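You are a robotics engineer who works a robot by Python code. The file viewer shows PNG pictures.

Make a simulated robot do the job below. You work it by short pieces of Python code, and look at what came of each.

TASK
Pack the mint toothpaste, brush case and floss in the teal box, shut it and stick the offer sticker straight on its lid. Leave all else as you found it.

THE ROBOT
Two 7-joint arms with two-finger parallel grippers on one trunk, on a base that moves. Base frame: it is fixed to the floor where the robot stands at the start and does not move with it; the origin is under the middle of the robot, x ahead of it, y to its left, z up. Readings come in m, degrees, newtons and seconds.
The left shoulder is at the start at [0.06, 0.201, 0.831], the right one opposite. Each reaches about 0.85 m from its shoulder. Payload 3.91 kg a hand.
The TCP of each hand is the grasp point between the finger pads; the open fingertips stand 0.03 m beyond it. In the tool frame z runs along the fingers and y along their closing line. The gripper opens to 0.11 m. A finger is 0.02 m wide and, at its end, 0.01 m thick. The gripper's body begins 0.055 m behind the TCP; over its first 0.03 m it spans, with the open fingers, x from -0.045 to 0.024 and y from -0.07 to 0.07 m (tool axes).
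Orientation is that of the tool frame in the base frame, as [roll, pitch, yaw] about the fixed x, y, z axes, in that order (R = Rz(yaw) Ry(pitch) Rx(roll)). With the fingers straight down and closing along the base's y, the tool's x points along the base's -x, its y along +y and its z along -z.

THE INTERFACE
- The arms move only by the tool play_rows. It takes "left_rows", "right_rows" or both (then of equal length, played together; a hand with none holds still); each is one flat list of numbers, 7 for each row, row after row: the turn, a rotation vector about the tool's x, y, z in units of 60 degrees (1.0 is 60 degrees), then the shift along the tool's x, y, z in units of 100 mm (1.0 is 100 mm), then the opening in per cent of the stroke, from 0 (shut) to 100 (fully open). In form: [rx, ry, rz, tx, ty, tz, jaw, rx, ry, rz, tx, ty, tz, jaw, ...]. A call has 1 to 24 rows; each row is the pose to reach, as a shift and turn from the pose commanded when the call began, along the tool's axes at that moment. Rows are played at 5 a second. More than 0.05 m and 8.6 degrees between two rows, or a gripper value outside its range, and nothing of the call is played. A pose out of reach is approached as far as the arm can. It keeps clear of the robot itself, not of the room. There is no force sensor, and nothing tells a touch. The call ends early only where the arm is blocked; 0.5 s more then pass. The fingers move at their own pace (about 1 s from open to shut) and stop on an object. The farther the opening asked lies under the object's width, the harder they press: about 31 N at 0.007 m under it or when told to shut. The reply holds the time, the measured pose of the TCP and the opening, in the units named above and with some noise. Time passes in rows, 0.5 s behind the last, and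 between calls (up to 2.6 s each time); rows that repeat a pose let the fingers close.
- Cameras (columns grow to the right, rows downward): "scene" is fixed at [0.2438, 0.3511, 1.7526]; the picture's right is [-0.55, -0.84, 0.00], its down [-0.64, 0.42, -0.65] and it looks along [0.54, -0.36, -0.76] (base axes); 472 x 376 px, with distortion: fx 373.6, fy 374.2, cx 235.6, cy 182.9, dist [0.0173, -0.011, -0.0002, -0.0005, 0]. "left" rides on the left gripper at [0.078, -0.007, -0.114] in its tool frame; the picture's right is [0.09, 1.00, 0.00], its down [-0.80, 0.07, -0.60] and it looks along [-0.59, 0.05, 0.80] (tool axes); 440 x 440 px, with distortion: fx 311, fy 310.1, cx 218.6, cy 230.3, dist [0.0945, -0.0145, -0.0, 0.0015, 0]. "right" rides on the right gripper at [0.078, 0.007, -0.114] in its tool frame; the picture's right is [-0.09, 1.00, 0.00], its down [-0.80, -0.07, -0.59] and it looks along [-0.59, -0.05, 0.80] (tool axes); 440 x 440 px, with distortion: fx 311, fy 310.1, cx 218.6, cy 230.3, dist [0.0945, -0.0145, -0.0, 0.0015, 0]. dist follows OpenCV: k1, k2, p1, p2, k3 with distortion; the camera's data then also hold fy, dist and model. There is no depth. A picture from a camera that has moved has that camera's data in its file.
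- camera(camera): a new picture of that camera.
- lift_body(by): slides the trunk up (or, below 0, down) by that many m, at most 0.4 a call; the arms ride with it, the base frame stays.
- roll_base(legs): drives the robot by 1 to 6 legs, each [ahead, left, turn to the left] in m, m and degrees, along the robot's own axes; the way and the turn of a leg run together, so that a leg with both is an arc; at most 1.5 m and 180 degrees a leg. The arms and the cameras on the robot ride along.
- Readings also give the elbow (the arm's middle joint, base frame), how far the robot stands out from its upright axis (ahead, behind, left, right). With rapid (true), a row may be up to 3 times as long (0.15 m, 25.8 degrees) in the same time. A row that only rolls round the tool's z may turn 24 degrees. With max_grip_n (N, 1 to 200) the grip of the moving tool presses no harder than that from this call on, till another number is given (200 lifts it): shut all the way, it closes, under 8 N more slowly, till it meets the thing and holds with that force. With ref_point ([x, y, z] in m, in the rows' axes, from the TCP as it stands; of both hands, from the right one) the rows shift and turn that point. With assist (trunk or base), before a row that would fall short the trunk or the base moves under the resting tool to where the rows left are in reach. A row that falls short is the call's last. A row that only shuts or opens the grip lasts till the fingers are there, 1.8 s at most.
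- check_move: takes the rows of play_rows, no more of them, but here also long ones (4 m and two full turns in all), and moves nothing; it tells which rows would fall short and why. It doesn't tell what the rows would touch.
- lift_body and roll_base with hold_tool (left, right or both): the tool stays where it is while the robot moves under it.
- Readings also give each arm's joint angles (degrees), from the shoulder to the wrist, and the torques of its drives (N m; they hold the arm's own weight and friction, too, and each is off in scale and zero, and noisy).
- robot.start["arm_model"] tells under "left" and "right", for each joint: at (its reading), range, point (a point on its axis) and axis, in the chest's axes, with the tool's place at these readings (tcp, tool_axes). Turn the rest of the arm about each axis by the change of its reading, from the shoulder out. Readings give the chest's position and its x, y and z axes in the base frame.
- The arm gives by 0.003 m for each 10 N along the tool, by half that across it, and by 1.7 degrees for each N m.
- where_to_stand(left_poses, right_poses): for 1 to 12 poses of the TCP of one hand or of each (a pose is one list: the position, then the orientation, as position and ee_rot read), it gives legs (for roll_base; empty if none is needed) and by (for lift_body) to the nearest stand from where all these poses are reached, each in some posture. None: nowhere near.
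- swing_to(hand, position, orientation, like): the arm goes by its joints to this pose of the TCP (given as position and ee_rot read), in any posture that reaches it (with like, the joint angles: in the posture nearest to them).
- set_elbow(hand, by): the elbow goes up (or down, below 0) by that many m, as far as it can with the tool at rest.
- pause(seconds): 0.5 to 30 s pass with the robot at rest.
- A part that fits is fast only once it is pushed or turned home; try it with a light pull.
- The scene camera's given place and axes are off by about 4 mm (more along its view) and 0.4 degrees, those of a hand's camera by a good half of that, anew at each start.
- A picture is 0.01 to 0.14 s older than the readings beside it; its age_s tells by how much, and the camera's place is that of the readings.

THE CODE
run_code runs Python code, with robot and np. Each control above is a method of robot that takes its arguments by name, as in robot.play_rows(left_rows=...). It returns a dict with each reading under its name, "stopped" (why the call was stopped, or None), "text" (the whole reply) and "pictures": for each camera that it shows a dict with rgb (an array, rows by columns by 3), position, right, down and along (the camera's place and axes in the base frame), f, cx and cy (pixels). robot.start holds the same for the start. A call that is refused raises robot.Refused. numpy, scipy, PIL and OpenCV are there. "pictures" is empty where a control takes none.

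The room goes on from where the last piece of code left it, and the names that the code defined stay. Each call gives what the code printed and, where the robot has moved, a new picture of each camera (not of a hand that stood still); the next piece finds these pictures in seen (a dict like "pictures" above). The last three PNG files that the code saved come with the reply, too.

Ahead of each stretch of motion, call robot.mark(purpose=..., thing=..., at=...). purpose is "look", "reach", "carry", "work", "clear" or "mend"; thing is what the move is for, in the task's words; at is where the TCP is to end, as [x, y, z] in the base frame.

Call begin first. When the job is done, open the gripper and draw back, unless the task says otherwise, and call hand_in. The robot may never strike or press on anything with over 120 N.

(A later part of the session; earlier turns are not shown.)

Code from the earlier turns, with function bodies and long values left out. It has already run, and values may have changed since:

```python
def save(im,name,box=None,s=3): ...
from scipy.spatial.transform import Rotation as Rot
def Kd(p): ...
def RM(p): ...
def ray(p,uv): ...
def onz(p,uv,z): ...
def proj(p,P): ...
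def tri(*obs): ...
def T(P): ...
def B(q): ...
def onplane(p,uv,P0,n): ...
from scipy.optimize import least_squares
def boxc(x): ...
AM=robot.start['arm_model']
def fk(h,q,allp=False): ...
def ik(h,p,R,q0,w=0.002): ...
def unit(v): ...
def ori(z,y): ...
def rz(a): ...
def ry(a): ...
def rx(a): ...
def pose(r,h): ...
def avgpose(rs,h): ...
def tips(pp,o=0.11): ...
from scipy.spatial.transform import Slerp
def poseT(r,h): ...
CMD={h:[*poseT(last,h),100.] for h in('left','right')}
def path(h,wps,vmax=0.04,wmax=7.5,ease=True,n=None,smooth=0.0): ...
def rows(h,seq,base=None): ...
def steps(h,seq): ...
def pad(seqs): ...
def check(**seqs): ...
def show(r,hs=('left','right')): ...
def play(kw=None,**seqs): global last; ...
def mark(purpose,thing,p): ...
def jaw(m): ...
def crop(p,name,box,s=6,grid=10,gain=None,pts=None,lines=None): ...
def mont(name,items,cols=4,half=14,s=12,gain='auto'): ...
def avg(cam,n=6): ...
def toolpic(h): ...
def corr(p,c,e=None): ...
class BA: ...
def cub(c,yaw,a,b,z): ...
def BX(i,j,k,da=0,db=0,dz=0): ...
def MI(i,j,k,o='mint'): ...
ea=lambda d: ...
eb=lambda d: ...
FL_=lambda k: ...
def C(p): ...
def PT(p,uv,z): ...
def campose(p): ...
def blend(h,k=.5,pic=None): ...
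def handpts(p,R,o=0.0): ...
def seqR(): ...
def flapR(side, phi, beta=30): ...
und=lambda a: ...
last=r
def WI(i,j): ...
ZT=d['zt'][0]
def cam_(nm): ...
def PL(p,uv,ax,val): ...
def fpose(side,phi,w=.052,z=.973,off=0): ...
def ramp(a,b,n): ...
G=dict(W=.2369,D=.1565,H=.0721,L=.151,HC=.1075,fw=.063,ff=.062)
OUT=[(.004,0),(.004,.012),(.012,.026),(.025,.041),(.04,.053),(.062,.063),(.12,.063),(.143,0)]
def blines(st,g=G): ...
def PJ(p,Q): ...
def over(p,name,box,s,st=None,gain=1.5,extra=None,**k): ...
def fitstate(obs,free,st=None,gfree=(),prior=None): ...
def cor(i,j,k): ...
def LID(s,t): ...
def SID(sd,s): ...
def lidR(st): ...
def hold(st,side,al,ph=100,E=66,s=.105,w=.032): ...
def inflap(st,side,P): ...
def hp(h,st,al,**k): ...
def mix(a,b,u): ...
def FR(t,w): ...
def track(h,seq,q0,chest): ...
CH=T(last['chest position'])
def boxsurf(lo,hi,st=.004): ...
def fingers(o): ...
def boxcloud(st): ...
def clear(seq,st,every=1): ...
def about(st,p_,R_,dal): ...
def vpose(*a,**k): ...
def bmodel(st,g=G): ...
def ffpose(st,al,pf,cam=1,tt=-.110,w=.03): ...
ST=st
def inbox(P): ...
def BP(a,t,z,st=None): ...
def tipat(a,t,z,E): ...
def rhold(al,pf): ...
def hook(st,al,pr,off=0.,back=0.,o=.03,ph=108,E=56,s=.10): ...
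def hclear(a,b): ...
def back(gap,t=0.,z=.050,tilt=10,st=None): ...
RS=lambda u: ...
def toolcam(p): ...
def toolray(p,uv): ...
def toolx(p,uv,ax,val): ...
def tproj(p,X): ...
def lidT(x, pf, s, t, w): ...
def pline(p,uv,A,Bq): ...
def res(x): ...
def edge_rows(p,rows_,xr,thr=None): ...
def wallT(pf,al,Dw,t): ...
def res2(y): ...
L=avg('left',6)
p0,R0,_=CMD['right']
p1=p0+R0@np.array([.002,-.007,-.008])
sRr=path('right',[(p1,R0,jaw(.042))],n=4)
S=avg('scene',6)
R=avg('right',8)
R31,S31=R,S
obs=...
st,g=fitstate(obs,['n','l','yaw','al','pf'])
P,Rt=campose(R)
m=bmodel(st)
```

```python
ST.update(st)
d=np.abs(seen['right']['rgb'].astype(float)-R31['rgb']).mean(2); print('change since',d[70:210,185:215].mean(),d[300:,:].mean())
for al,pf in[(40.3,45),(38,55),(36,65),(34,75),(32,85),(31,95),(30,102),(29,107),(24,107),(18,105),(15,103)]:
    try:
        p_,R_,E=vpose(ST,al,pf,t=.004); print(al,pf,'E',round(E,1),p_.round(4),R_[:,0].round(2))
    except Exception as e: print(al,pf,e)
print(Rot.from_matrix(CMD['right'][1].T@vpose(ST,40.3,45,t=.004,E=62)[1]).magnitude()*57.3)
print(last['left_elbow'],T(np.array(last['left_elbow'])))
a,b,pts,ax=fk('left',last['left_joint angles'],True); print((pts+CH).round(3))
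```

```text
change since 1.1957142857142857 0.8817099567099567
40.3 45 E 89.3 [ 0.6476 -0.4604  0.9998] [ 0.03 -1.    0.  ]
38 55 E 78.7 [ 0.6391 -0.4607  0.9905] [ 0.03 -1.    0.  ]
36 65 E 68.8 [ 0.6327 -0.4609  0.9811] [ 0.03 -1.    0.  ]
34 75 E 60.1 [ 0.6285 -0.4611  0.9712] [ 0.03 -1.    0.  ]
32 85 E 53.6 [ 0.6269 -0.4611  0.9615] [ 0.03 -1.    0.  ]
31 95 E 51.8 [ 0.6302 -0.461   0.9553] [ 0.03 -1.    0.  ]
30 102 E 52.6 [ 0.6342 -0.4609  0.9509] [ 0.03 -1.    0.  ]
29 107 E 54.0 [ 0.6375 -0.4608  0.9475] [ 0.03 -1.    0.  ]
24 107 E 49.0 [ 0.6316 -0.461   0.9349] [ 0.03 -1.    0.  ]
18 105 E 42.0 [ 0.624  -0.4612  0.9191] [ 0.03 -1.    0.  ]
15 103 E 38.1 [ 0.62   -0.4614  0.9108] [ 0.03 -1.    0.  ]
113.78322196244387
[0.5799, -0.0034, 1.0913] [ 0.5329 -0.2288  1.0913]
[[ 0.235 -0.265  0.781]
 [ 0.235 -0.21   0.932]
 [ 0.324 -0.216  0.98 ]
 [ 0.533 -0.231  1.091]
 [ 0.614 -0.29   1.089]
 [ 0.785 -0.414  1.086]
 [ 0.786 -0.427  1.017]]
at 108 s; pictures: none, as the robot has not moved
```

```python
p0,R0,_=CMD['right']; J=jaw(.042)
pV,RV,_=vpose(ST,40.3,45,t=.004,E=62)
sl=Slerp([0,1],Rot.from_matrix([R0,RV]))
wps=[(p0+[0,-.022,.004],R0,J,.015),(p0+[-.004,-.026,.045],sl(.17).as_matrix(),J),([.612,-.55,1.035],sl(.5).as_matrix(),J),([.618,-.475,1.028],sl(.88).as_matrix(),J),(pV+[-.002,0,.010],RV,J,.015)]
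sA=path('right',wps,smooth=1,wmax=7.8)
clear(sA,ST); print([hclear(a,CMD['left']) for a in sA])
fold=[(40,47,62),(38.5,54,61),(37,62,60),(35,70,58),(33.5,78,56),(32.5,84,55),(32,87,54)]
sB=[(*vpose(ST,a,f,t=.004,E=E)[:2],J) for a,f,E in fold]
clear(sB,[dict(ST,al=a,pf=f) for a,f,E in fold])
check(right=sA); print(track('right',sA+sB,last['right_joint angles'],CH)[::3],AM['right']['range'])
```

```text
0 [ 0.622 -0.595  0.953] fing {'walls': [42, 98], 'lid': [47, 43], 'side': [17, 48], 'front': [33, 6]} body {'walls': 66, 'lid': 83, 'side': 75, 'front': 83} table 75
1 [ 0.622 -0.607  0.956] fing {'walls': [49, 101], 'lid': [45, 44], 'side': [19, 49], 'front': [31, 15]} body {'walls': 78, 'lid': 94, 'side': 86, 'front': 94} table 79
2 [ 0.621 -0.609  0.969] fing {'walls': [62, 113], 'lid': [38, 45], 'side': [24, 50], 'front': [24, 24]} body {'walls': 87, 'lid': 99, 'side': 95, 'front': 97} table 95
3 [ 0.619 -0.611  0.989] fing {'walls': [80, 131], 'lid': [34, 53], 'side': [33, 59], 'front': [17, 40]} body {'walls': 101, 'lid': 105, 'side': 104, 'front': 101} table 118
4 [ 0.618 -0.61   1.002] fing {'walls': [92, 143], 'lid': [36, 60], 'side': [39, 65], 'front': [18, 50]} body {'walls': 114, 'lid': 111, 'side': 112, 'front': 103} table 136
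5 [ 0.616 -0.602  1.013] fing {'walls': [102, 152], 'lid': [36, 64], 'side': [41, 70], 'front': [16, 58]} body {'walls': 121, 'lid': 111, 'side': 114, 'front': 100} table 152
6 [ 0.614 -0.589  1.022] fing {'walls': [110, 159], 'lid': [38, 69], 'side': [44, 75], 'front': [17, 65]} body {'walls': 127, 'lid': 109, 'side': 112, 'front': 93} table 167
7 [ 0.613 -0.573  1.03 ] fing {'walls': [116, 164], 'lid': [43, 73], 'side': [49, 81], 'front': [22, 69]} body {'walls': 131, 'lid': 106, 'side': 110, 'front': 86} table 180
8 [ 0.612 -0.558  1.034] fing {'walls': [119, 166], 'lid': [46, 73], 'side': [56, 86], 'front': [25, 71]} body {'walls': 136, 'lid': 106, 'side': 111, 'front': 81} table 189
9 [ 0.612 -0.544  1.035] fing {'walls': [118, 164], 'lid': [48, 70], 'side': [62, 88], 'front': [25, 68]} body {'walls': 141, 'lid': 108, 'side': 113, 'front': 78} table 190
10 [ 0.612 -0.53   1.035] fing {'walls': [117, 161], 'lid': [49, 66], 'side': [69, 91], 'front': [24, 64]} body {'walls': 147, 'lid': 111, 'side': 117, 'front': 75} table 189
11 [ 0.613 -0.516  1.034] fing {'walls': [116, 157], 'lid': [49, 61], 'side': [78, 94], 'front': [23, 60]} body {'walls': 155, 'lid': 116, 'side': 121, 'front': 76} table 187
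12 [ 0.614 -0.502  1.032] fing {'walls': [115, 153], 'lid': [49, 57], 'side': [87, 99], 'front': [21, 56]} body {'walls': 163, 'lid': 120, 'side': 128, 'front': 79} table 186
13 [ 0.616 -0.489  1.031] fing {'walls': [113, 149], 'lid': [49, 52], 'side': [95, 103], 'front': [20, 51]} body {'walls': 171, 'lid': 123, 'side': 135, 'front': 84} table 184
14 [ 0.617 -0.478  1.029] fing {'walls': [112, 145], 'lid': [49, 47], 'side': [103, 107], 'front': [19, 46]} body {'walls': 177, 'lid': 123, 'side': 142, 'front': 90} table 183
15 [ 0.621 -0.469  1.025] fing {'walls': [108, 139], 'lid': [47, 40], 'side': [108, 107], 'front': [15, 39]} body {'walls': 180, 'lid': 120, 'side': 146, 'front': 91} table 180
16 [ 0.627 -0.463  1.019] fing {'walls': [103, 133], 'lid': [42, 32], 'side': [106, 101], 'front': [10, 32]} body {'walls': 178, 'lid': 113, 'side': 135, 'front': 87} table 174
17 [ 0.629 -0.461  1.016] fing {'walls': [101, 130], 'lid': [40, 28], 'side': [103, 98], 'front': [7, 28]} body {'walls': 176, 'lid': 110, 'side': 129, 'front': 85} table 172
[123, 132, 136, 142, 144, 140, 134, 124, 114, 105, 95, 86, 77, 70, 65, 59, 52, 49]
0 [ 0.631 -0.461  1.004] fing {'walls': [89, 119], 'lid': [37, 17], 'side': [102, 95], 'front': [0, 17]} body {'walls': 165, 'lid': 99, 'side': 119, 'front': 77} table 160
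1 [ 0.629 -0.461  0.995] fing {'walls': [80, 111], 'lid': [37, 12], 'side': [101, 94], 'front': [1, 12]} body {'walls': 158, 'lid': 94, 'side': 115, 'front': 80} table 151
2 [ 0.628 -0.461  0.987] fing {'walls': [71, 102], 'lid': [37, 7], 'side': [100, 94], 'front': [1, 7]} body {'walls': 149, 'lid': 89, 'side': 110, 'front': 84} table 142
3 [ 0.626 -0.461  0.977] fing {'walls': [61, 94], 'lid': [37, 4], 'side': [99, 93], 'front': [1, 5]} body {'walls': 140, 'lid': 84, 'side': 106, 'front': 84} table 132
4 [ 0.627 -0.461  0.969] fing {'walls': [52, 88], 'lid': [37, 3], 'side': [98, 93], 'front': [2, 5]} body {'walls': 131, 'lid': 79, 'side': 102, 'front': 79} table 124
5 [ 0.628 -0.461  0.963] fing {'walls': [47, 84], 'lid': [36, 2], 'side': [97, 93], 'front': [2, 6]} body {'walls': 125, 'lid': 75, 'side': 99, 'front': 75} table 118
6 [ 0.628 -0.461  0.961] fing {'walls': [44, 83], 'lid': [35, 2], 'side': [97, 93], 'front': [2, 7]} body {'walls': 121, 'lid': 74, 'side': 98, 'front': 74} table 115
{'right': array([0.02 , 7.532])} 18 rows
every row is in reach
[[  30.   34.   10.   96. -124.  -91.  -60.]
 [  30.   22.    7.  102. -120.  -84.  -49.]
 [  24.    5.    7.  112. -117.  -64.  -29.]
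 [  16.   -5.   17.  118. -130.  -37.    8.]
 [  21.   -2.   44.  115. -190.  -29.   89.]
 [   6.   14.   50.  104. -229.  -58.  141.]
 [  -1.   22.   46.  100. -234.  -67.  150.]
 [  -1.   21.   45.  107. -240.  -60.  158.]
 [  -2.   21.   43.  112. -247.  -55.  164.]] [[-129.0, 129.0], [-84.0, 118.0], [-147.0, 147.0], [2.0, 152.0], [-164.0, 164.0], [-115.0, 115.0], [-172.0, 172.0]]
at 108 s; pictures: scene
```

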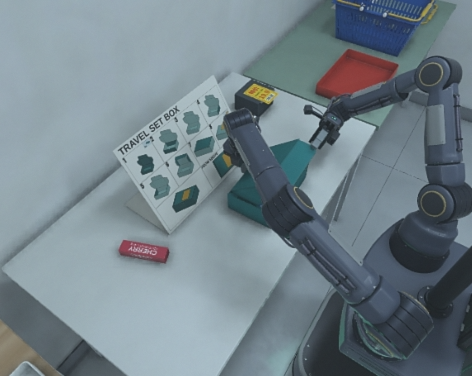

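```python
late=[(*vpose(ST,a,f,t=.004,E=E)[:2],J) for a,f,E in[(29,107,54),(18,105,44)]]
pe=late[-1][0]+[.003,0,-.042]
full=sA+[sB[1],sB[4],sB[6]]+late+[(pe,vpose(ST,18,105,E=55)[1],J)]
print(robot.check_move(right_rows=rows('right',full))['text'])
# joint-space view: target with flipped wrist
q0=np.array(last['right_joint angles']); 
for seed in([-1,21,46,100,-54,67,-30],[20,0,20,115,-30,40,-40]):
    qf=track('right',[sA[-1]]*3,seed,CH)[-1]; print(qf)
    for u in np.linspace(0,1,7):
        a,b=fk('right',q0+(qf-q0)*u)[:2]; print('  ',(a+CH).round(3),b[:,2].round(2),b[:,0].round(2))
for a in sA[::3]: print(a[0].round(3),a[1][:,2].round(2),a[1][:,0].round(2))
```

```text
every row is in reach
[ -1.  21.  47.  98. -52.  68. -31.]
   [ 0.622 -0.581  0.955] [-0.03  1.   -0.01] [0.95 0.03 0.31]
   [ 0.706 -0.534  0.978] [ 0.31  0.95 -0.09] [ 0.91 -0.27  0.31]
   [ 0.766 -0.507  1.007] [ 0.59  0.79 -0.16] [ 0.8  -0.55  0.23]
   [ 0.792 -0.491  1.025] [ 0.76  0.59 -0.27] [ 0.63 -0.77  0.09]
   [ 0.777 -0.477  1.028] [ 0.8   0.39 -0.46] [ 0.42 -0.91 -0.04]
   [ 0.721 -0.465  1.021] [ 0.69  0.21 -0.69] [ 0.2  -0.98 -0.09]
   [ 0.629 -0.458  1.018] [ 0.47  0.03 -0.88] [ 0.04 -1.   -0.01]
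[ -5.  20.  41.  98. -50.  67. -32.]
   [ 0.622 -0.581  0.955] [-0.03  1.   -0.01] [0.95 0.03 0.31]
   [ 0.707 -0.535  0.978] [ 0.31  0.95 -0.1 ] [ 0.91 -0.27  0.31]
   [ 0.767 -0.509  1.005] [ 0.59  0.79 -0.16] [ 0.8  -0.55  0.23]
   [ 0.793 -0.494  1.023] [ 0.77  0.58 -0.28] [ 0.62 -0.78  0.1 ]
   [ 0.778 -0.482  1.026] [ 0.8   0.37 -0.47] [ 0.41 -0.91 -0.03]
   [ 0.722 -0.469  1.018] [ 0.69  0.19 -0.7 ] [ 0.19 -0.98 -0.08]
   [ 0.63  -0.462  1.014] [ 0.46  0.01 -0.89] [ 0.02 -1.   -0.  ]
[ 0.622 -0.595  0.953] [-0.02  1.    0.01] [0.95 0.02 0.31]
[ 0.619 -0.611  0.989] [ 0.18  0.98 -0.09] [ 0.97 -0.16  0.18]
[ 0.614 -0.589  1.022] [ 0.42  0.86 -0.28] [ 0.9  -0.44  0.01]
[ 0.612 -0.544  1.035] [ 0.58  0.66 -0.49] [ 0.72 -0.69 -0.08]
[ 0.614 -0.502  1.032] [ 0.61  0.39 -0.69] [ 0.45 -0.89 -0.1 ]
[ 0.621 -0.469  1.025] [ 0.53  0.11 -0.84] [ 0.15 -0.99 -0.04]
at 108 s; pictures: scene
```

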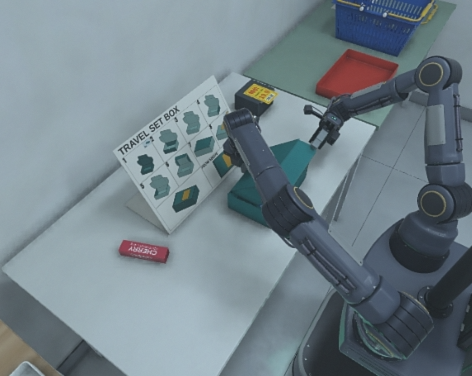

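```python
def mk(k):
    # blend the straight turn with a yaw-first turn
    qf=np.array([-1,21,47,98,-52,68,-31.]); Rj=lambda u:fk('right',q0+(qf-q0)*u)[1]
    def Rm(u):
        A=sl(u).as_matrix(); return A@Rot.from_rotvec(Rot.from_matrix(A.T@Rj(u)).as_rotvec()*k).as_matrix()
    wps=[(p0+[0,-.022,.004],R0,J,.015),(p0+[-.004,-.026,.045],Rm(.17),J),([.613,-.585,1.027],Rm(.33),J),([.612,-.55,1.037],Rm(.5),J),([.613,-.515,1.037],Rm(.67),J),([.618,-.48,1.030],Rm(.85),J),(pV+[-.002,0,.010],RV,J,.015)]
    return path('right',wps,smooth=1,wmax=7.8)
for k in(0,.5,1,1.4,1.8):
    s_=mk(k); fine=[x for a,b in zip([tuple(CMD['right'])]+s_[:-1],s_) for x in [(a[0]+(b[0]-a[0])*u,Slerp([0,1],Rot.from_matrix([a[1],b[1]]))(u).as_matrix(),J) for u in(.25,.5,.75,1)]]
    q=track('right',fine,q0,CH); print(k,len(s_),'travel',np.abs(np.diff(q,axis=0)).sum(0),'end',q[-1],'min j6',np.abs(q[:,5]).min())
```

```text
0 18 travel [ 46.  67.  52.  45. 124. 110. 210.] end [  -2.   21.   46.   98. -232.  -68.  149.] min j6 27.0
0.5 18 travel [ 82.  75.  93.  57.  79. 113. 155.] end [  88.  -41.   97.   98. -161.  -53.   94.] min j6 18.0
1 19 travel [ 88.  89.  78.  67.  90. 140. 140.] end [  88.  -55.   84.   98. -140.  -60.   79.] min j6 8.0
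1.4 20 travel [ 92.  62. 109.  75. 122. 147.  35.] end [ 94. -28. 115.  98.  -4.  51. -68.] min j6 1.0
1.8 21 travel [ 82.  79.  85.  83. 158. 150.  72.] end [ 88. -45.  93.  98.  26.  54. -91.] min j6 0.0
at 108 s; pictures: none, as the robot has not moved
```

```python
sA=mk(1.3); clear(sA,ST,2); print([hclear(a,CMD['left']) for a in sA])
full=sA+[sB[6]]+late+[(pe,vpose(ST,18,105,E=55)[1],J)]
print(len(full),robot.check_move(right_rows=rows('right',full))['text'])
for q in([88,-41,97,98,-161,-53,94],[94,-28,115,98,-4,51,-68],[-1,21,47,98,-52,68,-31]):
    a,b,pts,ax=fk('right',q,True); print((pts+CH).round(2)[[1,3,5]].tolist())
```

```text
0 [ 0.622 -0.595  0.953] fing {'walls': [42, 98], 'lid': [47, 43], 'side': [17, 48], 'front': [33, 6]} body {'walls': 66, 'lid': 82, 'side': 75, 'front': 82} table 75
2 [ 0.622 -0.609  0.966] fing {'walls': [59, 109], 'lid': [37, 45], 'side': [21, 50], 'front': [25, 21]} body {'walls': 85, 'lid': 99, 'side': 94, 'front': 97} table 90
4 [ 0.618 -0.611  0.998] fing {'walls': [89, 138], 'lid': [30, 61], 'side': [33, 66], 'front': [18, 46]} body {'walls': 104, 'lid': 112, 'side': 109, 'front': 100} table 126
6 [ 0.614 -0.592  1.022] fing {'walls': [112, 162], 'lid': [34, 78], 'side': [39, 84], 'front': [20, 69]} body {'walls': 111, 'lid': 108, 'side': 108, 'front': 86} table 152
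8 [ 0.612 -0.568  1.034] fing {'walls': [123, 173], 'lid': [40, 85], 'side': [46, 92], 'front': [29, 79]} body {'walls': 119, 'lid': 103, 'side': 106, 'front': 71} table 167
10 [ 0.612 -0.543  1.037] fing {'walls': [125, 174], 'lid': [42, 82], 'side': [56, 96], 'front': [31, 80]} body {'walls': 127, 'lid': 105, 'side': 109, 'front': 63} table 178
12 [ 0.613 -0.519  1.037] fing {'walls': [123, 171], 'lid': [44, 75], 'side': [71, 98], 'front': [28, 74]} body {'walls': 141, 'lid': 116, 'side': 122, 'front': 65} table 191
14 [ 0.615 -0.495  1.034] fing {'walls': [117, 161], 'lid': [46, 64], 'side': [89, 102], 'front': [24, 63]} body {'walls': 158, 'lid': 125, 'side': 136, 'front': 77} table 189
16 [ 0.62  -0.475  1.028] fing {'walls': [110, 147], 'lid': [44, 48], 'side': [103, 105], 'front': [17, 48]} body {'walls': 171, 'lid': 123, 'side': 145, 'front': 85} table 181
18 [ 0.628 -0.463  1.018] fing {'walls': [102, 133], 'lid': [41, 32], 'side': [105, 101], 'front': [9, 32]} body {'walls': 176, 'lid': 113, 'side': 134, 'front': 86} table 174
19 [ 0.629 -0.461  1.016] fing {'walls': [101, 130], 'lid': [40, 28], 'side': [103, 98], 'front': [7, 28]} body {'walls': 176, 'lid': 110, 'side': 129, 'front': 85} table 172
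[123, 132, 134, 138, 137, 135, 133, 132, 126, 118, 112, 104, 96, 89, 80, 71, 64, 56, 51, 49]
24 every row is in reach
[[0.23, -0.61, 0.93], [0.23, -0.49, 1.25], [0.53, -0.46, 1.2]]
[[0.23, -0.61, 0.93], [0.25, -0.57, 1.27], [0.53, -0.46, 1.2]]
[[0.24, -0.61, 0.93], [0.36, -0.72, 1.23], [0.53, -0.46, 1.2]]
at 108 s; pictures: scene
```

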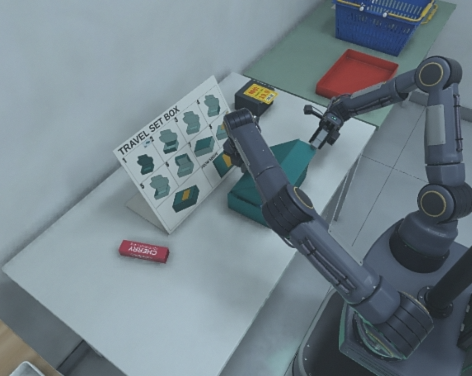

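```python
mark('reach','teal box (front flap of the lid)',sA[-1][0])
r=play(right=sA)
S=avg('scene',6); R=avg('right',8); L=avg('left',6)
R32,S32,L32=R,S,L
over(S,'s.png',(180,90,370,280),4,gain=1.2)
over(R,'r.png',(0,0,440,440),2,gain=1.3,grid=40)
print(campose(R)[0],CMD['right'][0])
```

```text
right T [ 0.6285 -0.4611  1.0175] err mm [-0.9 -0.1  1.6] deg [-0.5 -0.   0.5] open 0.0418 q [8.5, 26.5, 62.8, 98.2, -59.8, 75.1, -27.0] tq [-2.51, -10.21, 2.08, -3.45, -0.48, -0.33, -0.06] elb [ 0.38 -0.74  1.21]
t 113.8 stopped None chest z 0.9315
[ 0.6288 -0.4614  1.0163] [ 0.6294 -0.461   1.0159]
at 114 s; pictures: scene, right, s.png, r.png
```

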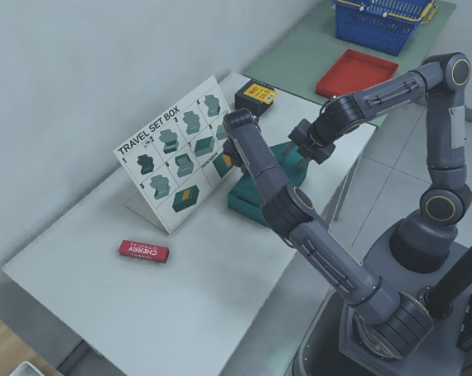

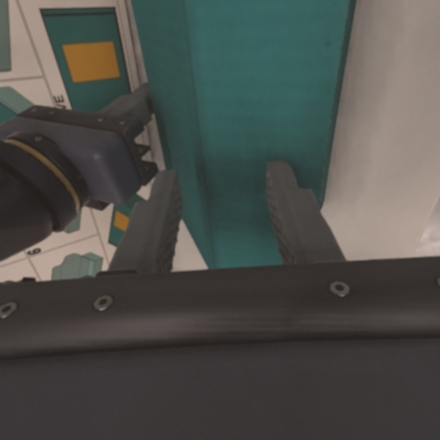

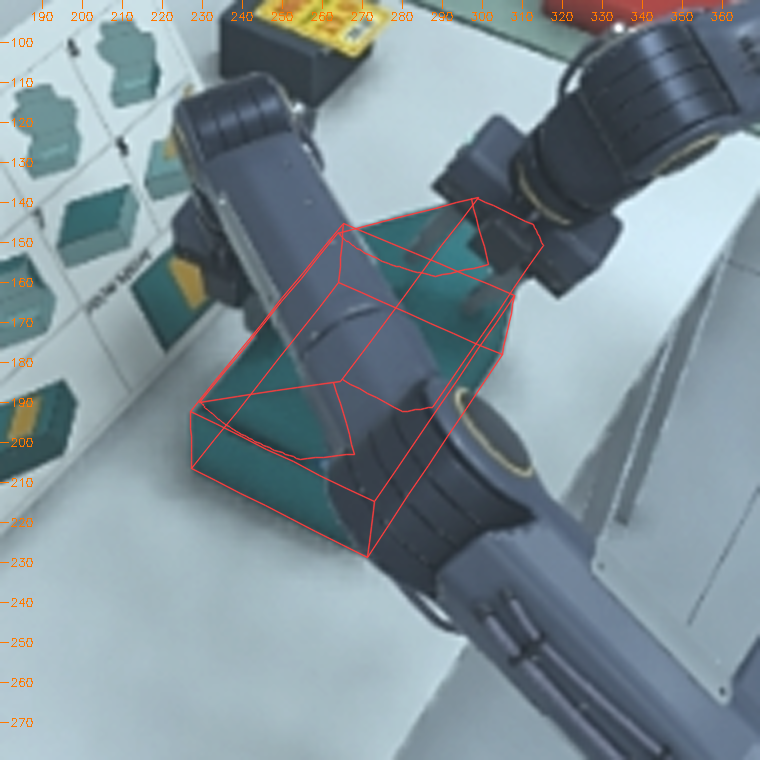

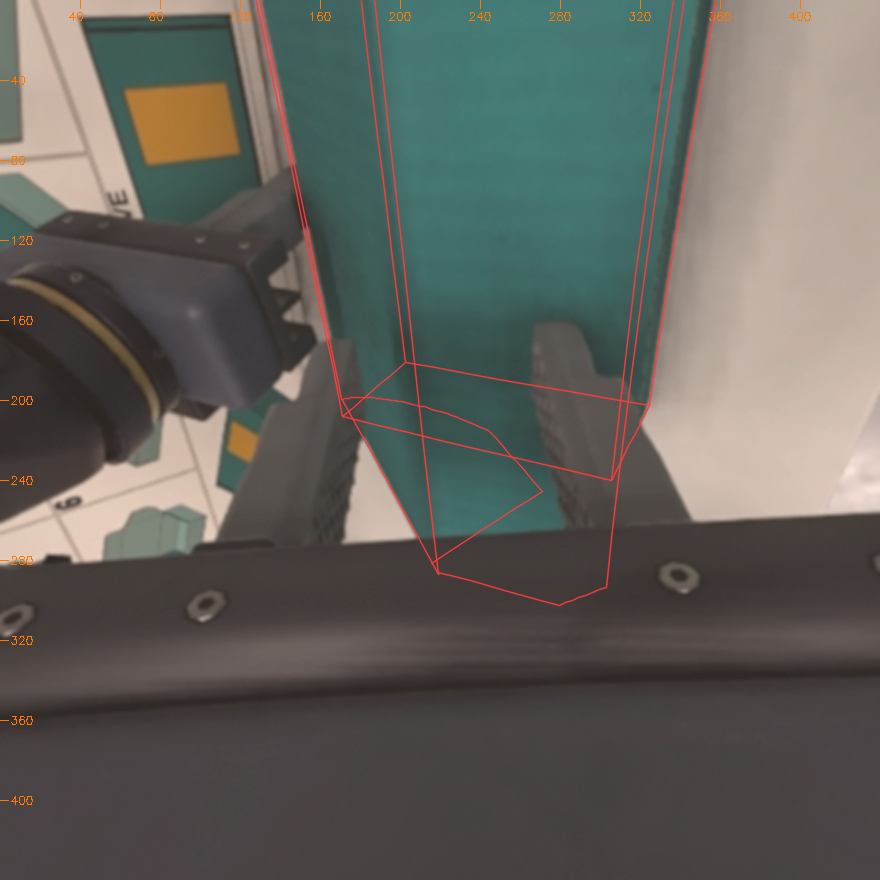

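```python
crop(R32,'r0.png',(150,0,380,230),4,gain=2,grid=20)
mark('work','teal box (fold front flap in)',sB[-1][0])
r=play(right=sB)
ST.update(al=32,pf=87)
S=avg('scene',6); R=avg('right',8); L=avg('left',6)
R33,S33,L33=R,S,L
over(S,'s.png',(180,90,370,280),4,gain=1.2)
over(R,'r.png',(0,0,440,440),2,gain=1.5,grid=40)
print(campose(R)[0],CMD['right'][0])
```

```text
right T [ 0.627  -0.4586  0.9607] err mm [-1.2  2.5  0. ] deg [-0.1  0.4  0.3] open 0.042 q [8.9, 26.7, 59.1, 111.1, -72.6, 63.4, -13.0] tq [-2.43, -8.37, 1.18, -3.33, -0.91, -0.59, 0.09] elb [ 0.38 -0.74  1.21]
t 115.4 stopped None chest z 0.9295
[ 0.6283 -0.4583  0.9607] [ 0.6281 -0.4611  0.9607]
at 115 s; pictures: scene, right, r0.png, s.png, r.png
```

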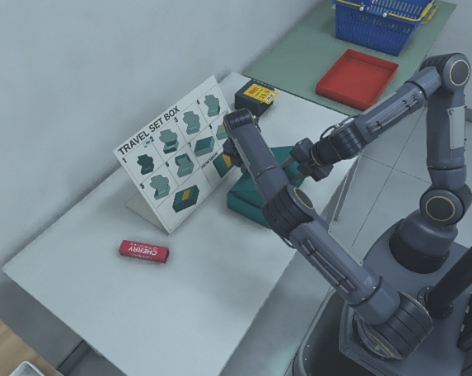

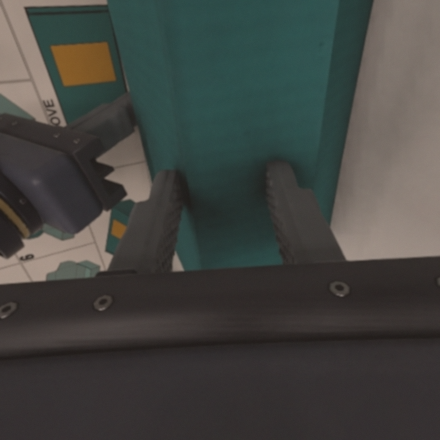

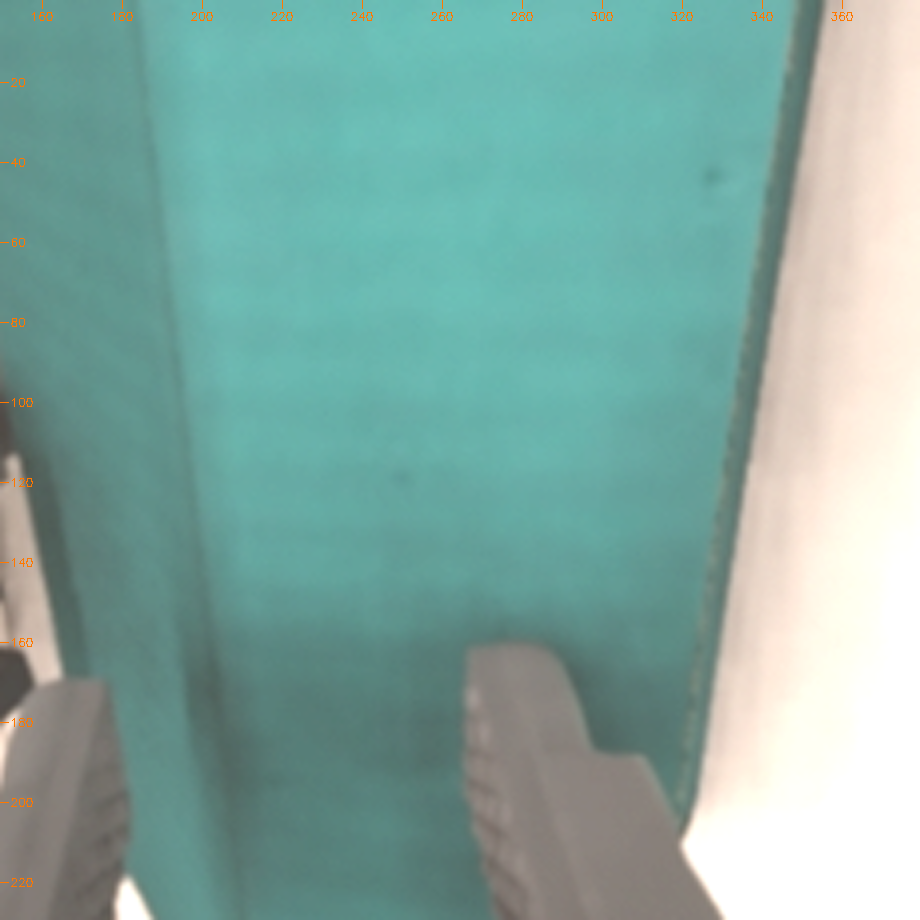

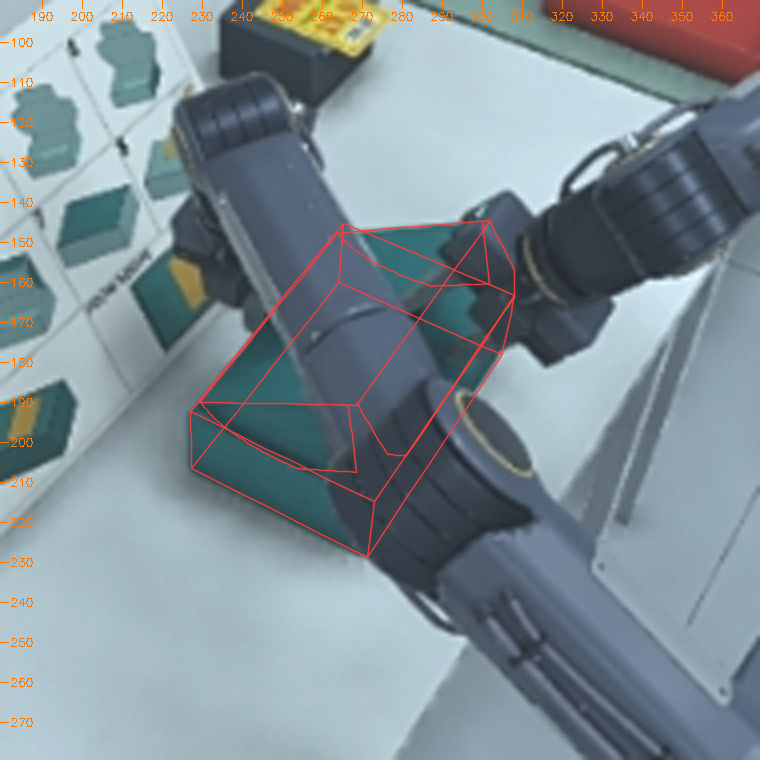

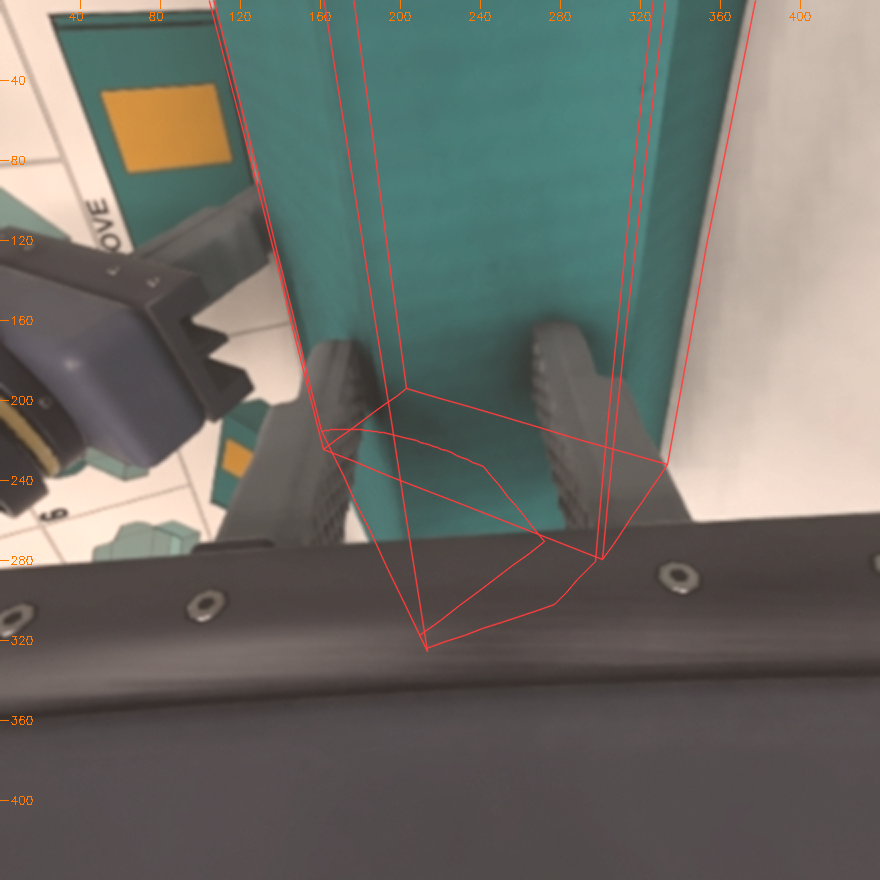

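```python
crop(R33,'r.png',(100,0,390,280),3,gain=2.4,grid=20)
g_=R33['rgb'].astype(float)
for y in(5,60,120,175): print(y,np.round(g_[y-3:y+4,130:215,1].mean(0)).astype(int).tolist()); print('   ',np.round(g_[y-1:y+2,305:380,1].mean(0)).astype(int).tolist())
over(L33,'l.png',(0,0,440,440),2,gain=1.5,grid=40)
```

```text
5 [83, 83, 83, 84, 84, 84, 84, 84, 83, 82, 82, 82, 82, 82, 82, 82, 82, 82, 83, 83, 84, 84, 83, 83, 81, 80, 79, 79, 80, 79, 79, 78, 77, 76, 77, 77, 77, 77, 77, 77, 78, 78, 78, 78, 79, 79, 80, 80, 81, 80, 81, 81, 81, 80, 81, 81, 81, 81, 80, 81, 80, 81, 81, 80, 81, 80, 81, 81, 81, 80, 80, 80, 80, 80, 80, 80, 80, 81, 80, 80, 80, 80, 80, 80, 81]
    [88, 89, 88, 88, 88, 88, 88, 88, 88, 88, 88, 88, 87, 87, 87, 87, 87, 88, 88, 88, 88, 88, 88, 88, 88, 89, 89, 89, 89, 89, 89, 88, 86, 80, 72, 69, 68, 68, 68, 67, 67, 67, 67, 67, 67, 66, 66, 66, 66, 66, 66, 65, 64, 63, 62, 62, 61, 61, 61, 60, 60, 60, 59, 57, 56, 54, 57, 75, 97, 107, 108, 108, 108, 109, 111]
60 [79, 79, 80, 80, 80, 81, 81, 81, 81, 81, 82, 81, 82, 81, 81, 81, 80, 80, 80, 80, 80, 81, 81, 81, 82, 82, 82, 82, 83, 83, 83, 83, 83, 82, 81, 79, 79, 79, 79, 78, 77, 76, 75, 76, 76, 76, 77, 77, 78, 78, 78, 79, 79, 79, 80, 80, 81, 81, 81, 81, 81, 81, 81, 81, 81, 80, 81, 80, 81, 81, 81, 81, 80, 81, 81, 81, 81, 80, 80, 80, 80, 79, 79, 79, 80]
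    [88, 88, 89, 88, 88, 88, 88, 88, 88, 88, 88, 88, 88, 88, 88, 88, 88, 88, 88, 89, 89, 90, 90, 91, 89, 82, 72, 68, 67, 68, 68, 68, 68, 68, 68, 67, 67, 67, 66, 66, 66, 65, 65, 64, 64, 64, 63, 62, 62, 62, 61, 60, 59, 57, 54, 59, 78, 96, 101, 102, 104, 107, 109, 110, 112, 113, 113, 114, 114, 114, 114, 115, 117, 118, 119]
120 [43, 40, 39, 39, 41, 44, 48, 52, 54, 57, 60, 64, 68, 70, 71, 72, 74, 75, 76, 77, 77, 78, 78, 78, 79, 79, 80, 80, 80, 81, 81, 81, 81, 81, 81, 81, 81, 81, 81, 81, 81, 81, 81, 81, 79, 78, 77, 77, 77, 77, 76, 76, 77, 77, 78, 78, 79, 79, 79, 79, 79, 80, 80, 81, 81, 81, 81, 81, 81, 81, 81, 81, 81, 81, 81, 81, 81, 81, 81, 82, 81, 81, 81, 80, 80]
    [83, 84, 84, 84, 84, 84, 84, 85, 85, 85, 86, 86, 86, 87, 88, 88, 85, 79, 73, 70, 70, 70, 69, 69, 70, 69, 69, 69, 69, 70, 70, 69, 68, 68, 67, 66, 65, 64, 62, 61, 60, 58, 55, 57, 73, 92, 99, 100, 102, 103, 103, 104, 105, 106, 106, 107, 108, 109, 109, 109, 109, 110, 112, 114, 115, 116, 117, 117, 116, 116, 116, 116, 116, 117, 117]
175 [126, 126, 126, 126, 126, 127, 127, 126, 126, 126, 125, 124, 123, 122, 122, 121, 119, 112, 106, 96, 78, 62, 58, 60, 65, 71, 75, 74, 74, 72, 71, 69, 67, 65, 61, 57, 53, 53, 55, 57, 58, 58, 57, 55, 51, 44, 40, 39, 39, 39, 39, 41, 43, 45, 46, 50, 55, 60, 61, 62, 62, 62, 63, 63, 63, 63, 63, 64, 64, 65, 65, 65, 65, 65, 65, 65, 65, 65, 64, 64, 64, 64, 64, 64, 64]
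    [60, 62, 62, 63, 64, 64, 65, 66, 66, 66, 66, 67, 69, 70, 71, 72, 72, 72, 72, 73, 73, 72, 72, 70, 69, 69, 67, 67, 66, 65, 63, 61, 59, 66, 82, 94, 98, 99, 100, 101, 103, 105, 106, 107, 107, 108, 109, 110, 111, 113, 114, 116, 116, 117, 117, 118, 118, 119, 120, 120, 120, 120, 120, 120, 121, 121, 121, 122, 122, 123, 123, 123, 123, 123, 124]
at 115 s; pictures: r.png, l.png
```

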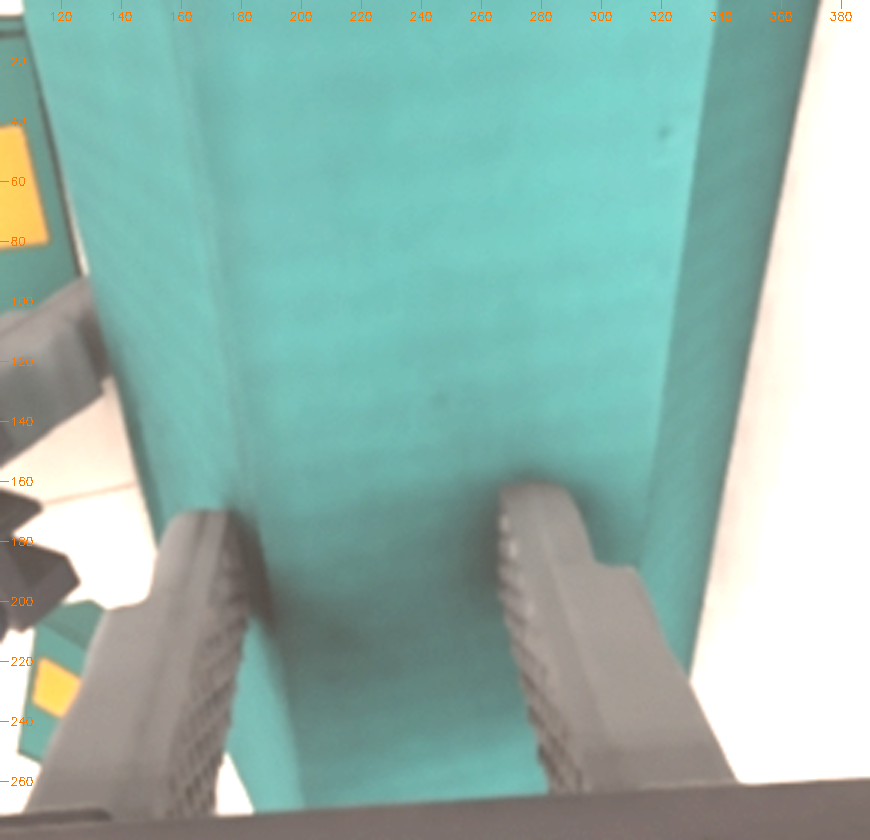

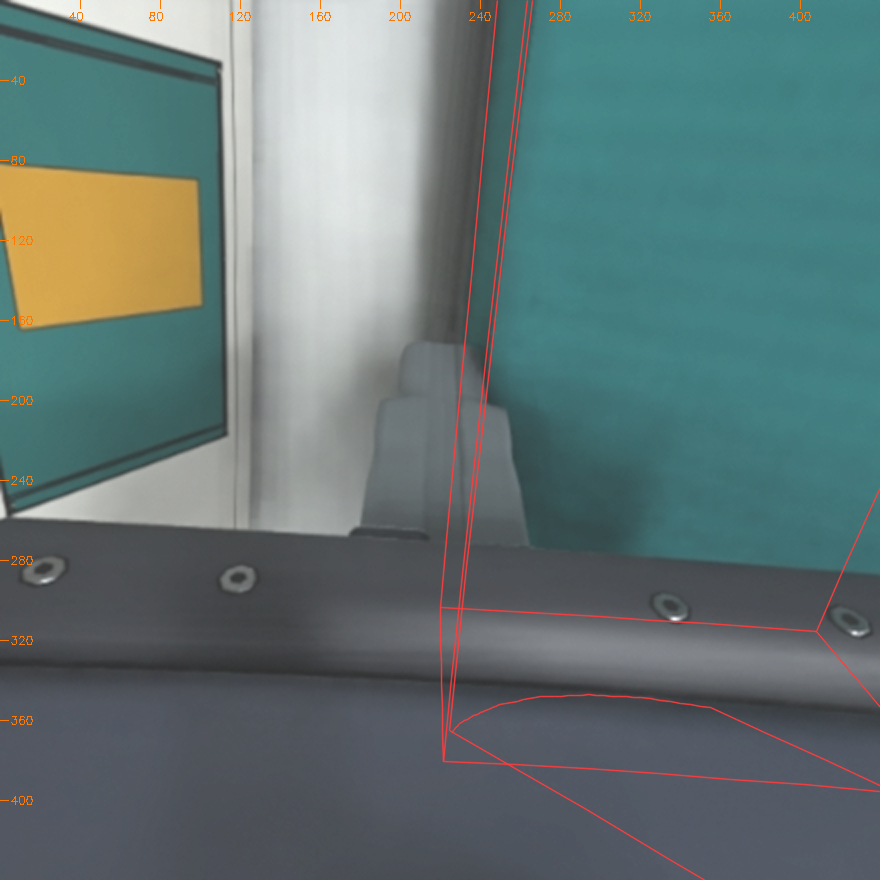

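```python
def FRo(t,w,off=.00115):
    def f(m,g):
        dv=m[3](0,1)-m[3](0,0); et=m[3](1,0)-m[3](0,0); return m[3](t,g['ff'] if w is None else w)+np.cross(et,dv)*off
    return f
TIP=(FRo(-.1,None),FRo(.1,None)); CR=(LID(1,-1),LID(1,1)); WB=(cor(0,-1,0),cor(0,1,0))
obs=[(R32,(186,5),*CR),(R32,(203,160),*CR),(R32,(347.2,5),*TIP),(R32,(324,160),*TIP),(R32,(355,5),*WB),(R32,(330.5,160),*WB)]
st32,g=fitstate(obs,['n','yaw','al','pf'],st=dict(ST,al=40.3,pf=45),gfree=['ff'],prior={'n':(.6238,.0015),'pf':(44.9,1),'al':(40.3,.5)})
# specks on the flap as markers
m=bmodel(st32,g); MK=[]
for uv in((328,43.5),(250,118.5)):
    r_=least_squares(lambda x:PJ(R32,np.atleast_2d(FRo(*x)(m,g)))[0]-uv,[0,.03]); MK.append(r_.x); print(r_.x)
G['ff']=float(g['ff'])
obs=[(R33,(163.5,5),*CR),(R33,(180.5,120),*CR),(R33,(338.4,5),*TIP),(R33,(330.3,60),*TIP),(R33,(322,120),*TIP),(R33,(372.2,5),*WB),(R33,(349,120),*WB),(R33,(338.8,175),*WB),(R33,(321.5,44),FRo(*MK[0])),(R33,(246.5,133),FRo(*MK[1]))]
st,g=fitstate(obs,['n','l','yaw','al','pf'])
P,Rt=campose(R33); clear([(P,Rt,J)],st)
```

```text
{'n': 0.6242, 'l': -0.4653, 'yaw': 2.1606, 'al': 40.3876, 'pl': 87.192, 'pr': 87.0, 'pf': 44.9, 'pitch': 0.0, 'roll': 0.0, 'dz': 0.0} {'ff': 0.0651} res [-0.1  0.3 -0.   0.   0.2 -0.1  0.3  0.   0.2]
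[-0.0513  0.0604]
[-0.0225  0.0286]
{'n': 0.6264, 'l': -0.4609, 'yaw': 1.2575, 'al': 31.4109, 'pl': 87.192, 'pr': 87.0, 'pf': 83.2004, 'pitch': 0.0, 'roll': 0.0, 'dz': 0.0} {} res [-0.3 -0.  -0.  -0.  -0.1  0.   0.1  0.   0.1  0.4  0.3 -0.5]
0 [ 0.628 -0.458  0.961] fing {'walls': [44, 81], 'lid': [36, 2], 'side': [99, 94], 'front': [2, 6]} body {'walls': 123, 'lid': 75, 'side': 100, 'front': 75} table 115
at 115 s; pictures: none, as the robot has not moved
```

```python
ST.update(st); tt=(P-BP(0,0,0))@rz(ST['yaw'])[:,1]; print(tt)
p_,R_,E=vpose(ST,ST['al'],ST['pf'],t=tt,E=54); print('model - actual',(p_-P).round(4),(p_-CMD['right'][0]).round(4))
STy=dict(ST); tcmd=(CMD['right'][0]-BP(0,0,0))@rz(ST['yaw'])[:,1]
fold=[(31.4,89),(31,95),(30.7,101),(30.5,106),(30.3,109.5)]
sB=[]
for a,f in fold:
    p_,R_,E=vpose(ST,a,f,t=tcmd,gap=.0012); sB.append((p_,R_,J)); print(a,f,round(E,1),p_.round(4))
mark('work','teal box (fold front flap in)',sB[-1][0])
r=play(right=sB)
ST.update(al=30.3,pf=108)
S=avg('scene',6); R=avg('right',8); L=avg('left',6)
R34,S34,L34=R,S,L
over(S,'s.png',(180,90,370,280),4,gain=1.2)
over(R,'r.png',(0,0,440,440),2,gain=1.5,grid=40)
crop(R,'r2.png',(100,0,390,280),3,gain=2.4,grid=20)
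print(campose(R)[0],CMD['right'][0])
```

```text
0.0026036732015735464
model - actual [0.0001 0.     0.    ] [ 0.0003  0.0028 -0.    ]
31.4 89 51.4 [ 0.6298 -0.4611  0.9583]
31 95 51.0 [ 0.6325 -0.461   0.9552]
30.7 101 52.2 [ 0.6366 -0.4609  0.9529]
30.5 106 54.3 [ 0.6408 -0.4608  0.9514]
30.3 109.5 56.1 [ 0.644  -0.4608  0.9503]
right T [ 0.6438 -0.4602  0.9519] err mm [-0.2  0.6  1.6] deg [0.1 0.3 0.6] open 0.0423 q [8.4, 29.8, 57.1, 108.2, -72.6, 63.9, -14.9] tq [-2.04, -9.29, 0.47, -3.4, -1.15, -0.03, -0.03] elb [ 0.4  -0.74  1.2 ]
t 116.8 stopped None chest z 0.9295
[ 0.6432 -0.4585  0.9508] [ 0.644  -0.4608  0.9503]
at 117 s; pictures: scene, right, s.png, r.png, r2.png
```

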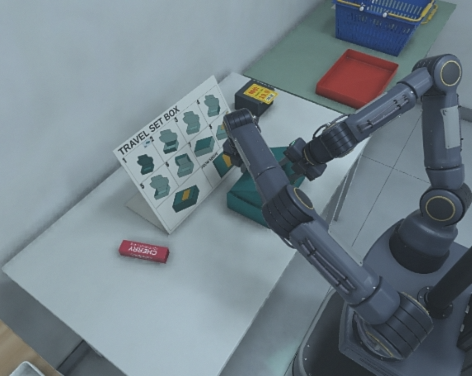

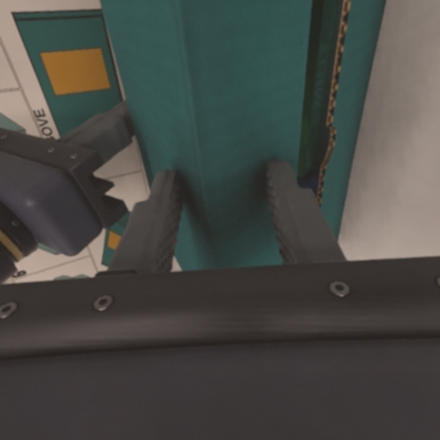

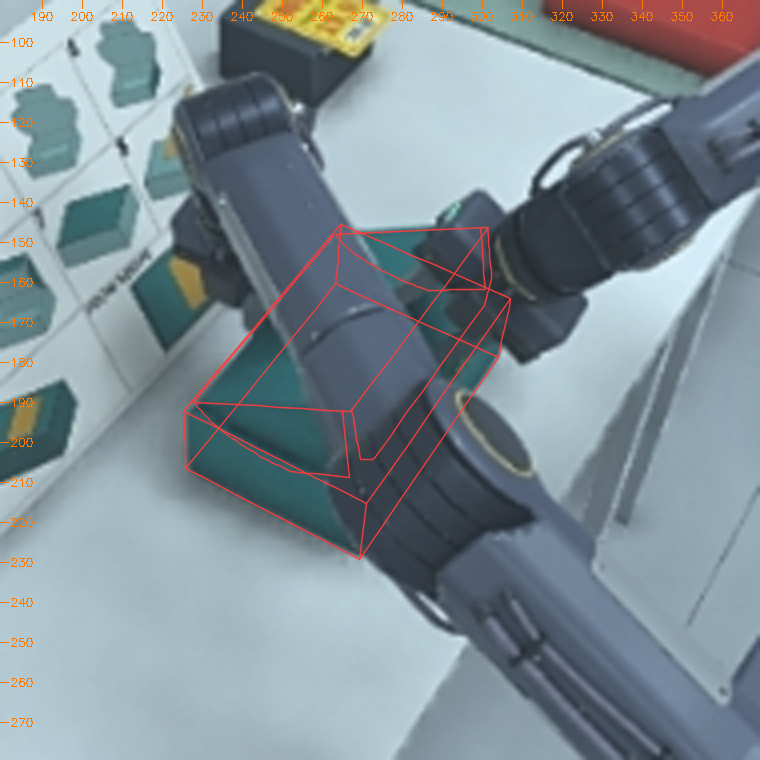

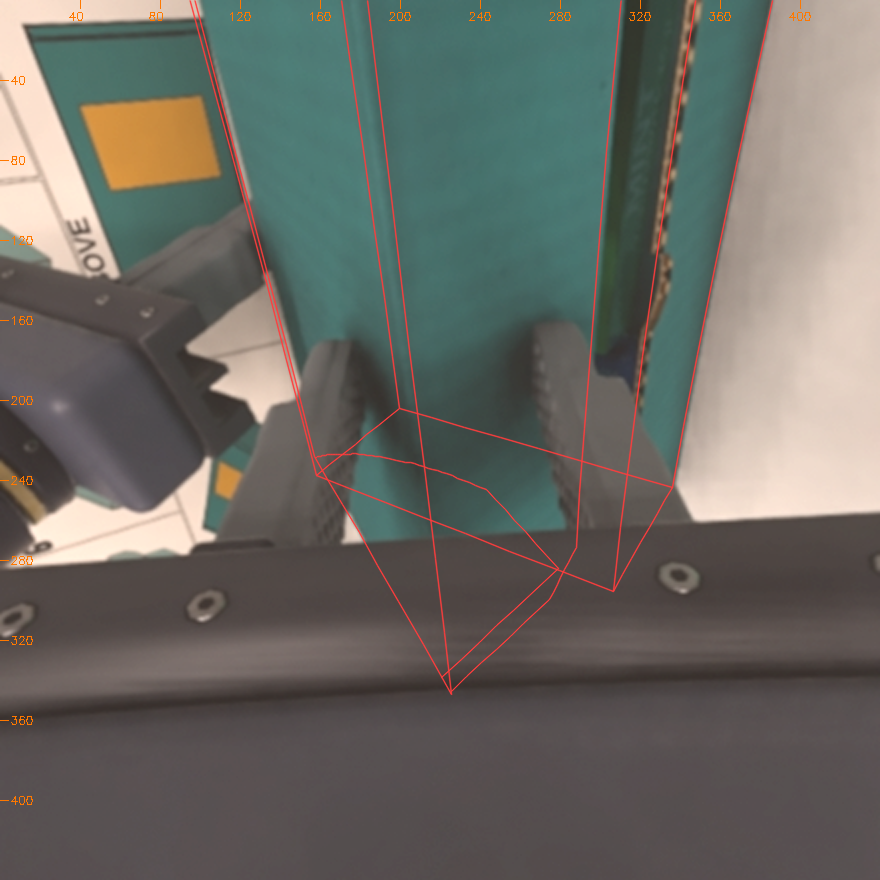

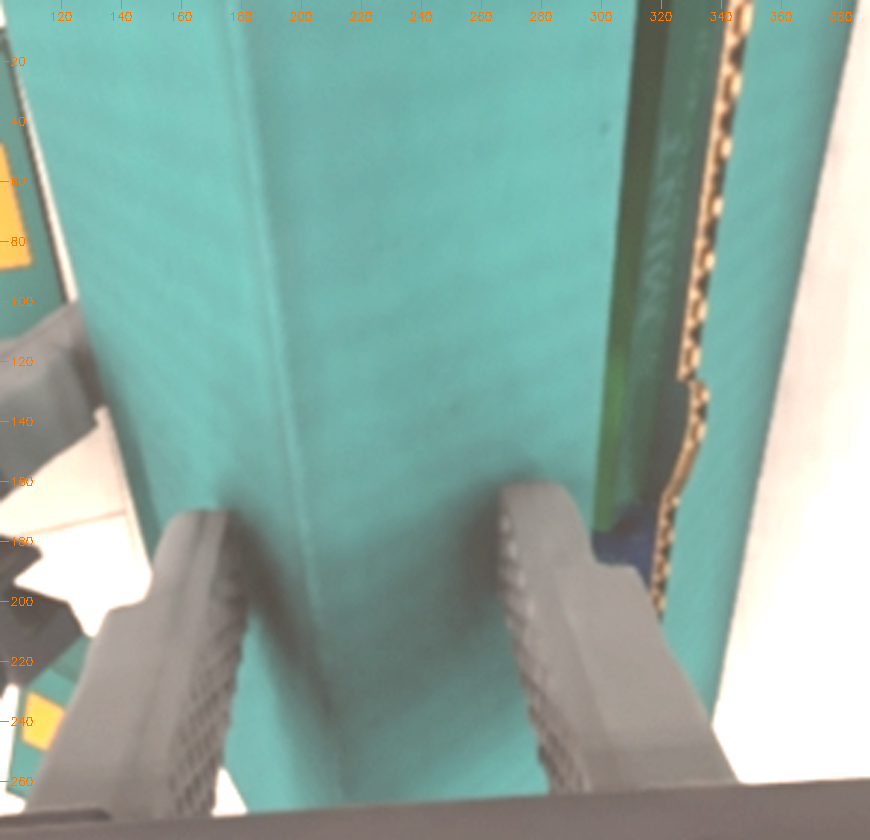

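```python
def WT(a): return (lambda m,g:m[0]([a+g['wa'],-.1,g['H']+g['wz']]),lambda m,g:m[0]([a+g['wa'],.1,g['H']+g['wz']]))
G['wa']=0.; G['wz']=0.
obs=[(R,(181,5),*CR),(R,(197,120),*CR),(R,(312.2,5),*TIP),(R,(302,120),*TIP),(R,(385,5),*WB),(R,(341,220),*WB),(R,(301,42.5),FRo(*MK[0])),(R,(350,5),*WT(0)),(R,(333,120),*WT(0)),(R,(341.7,5),*WT(.0023)),(R,(326.3,120),*WT(.0023))]
st,g=fitstate(obs,['n','l','yaw','al','pf'],gfree=['wa'],prior={'n':(.6268,.001)})
P,Rt=campose(R); clear([(P,Rt,J)],st)
a=np.radians(st['pf']); tp=np.array([G['L']+G['ff']*np.cos(a)+.00115*np.sin(a),G['ff']*np.sin(a)-.00115*np.cos(a)]); print('radial clearance mm',(G['D']-.001-.0023-g['wa']-np.hypot(*tp))*1000)
print('mint front top edge',(PT(R,(310,120),ZT+.04)-BP(0,0,0,st))@rz(st['yaw']),'bottom',(PT(R,(318,120),ZT+.003)-BP(0,0,0,st))@rz(st['yaw']))
```

```text
{'n': 0.6265, 'l': -0.4617, 'yaw': 1.7589, 'al': 30.3623, 'pl': 87.192, 'pr': 87.0, 'pf': 107.4435, 'pitch': 0.0, 'roll': 0.0, 'dz': 0.0} {'wa': -0.0017} res [ 0.2 -0.2 -0.2 -0.2 -0.5 -0.1  0.4  0.  -0.4 -0.5  0.5  0.4 -0.3]
0 [ 0.643 -0.458  0.951] fing {'walls': [35, 79], 'lid': [28, 2], 'side': [96, 94], 'front': [2, 14]} body {'walls': 109, 'lid': 60, 'side': 88, 'front': 60} table 106
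radial clearance mm 8.316767486467953
mint front top edge [ 0.0208 -0.0033  0.04  ] bottom [0.0278 0.0089 0.003 ]
at 117 s; pictures: none, as the robot has not moved
```

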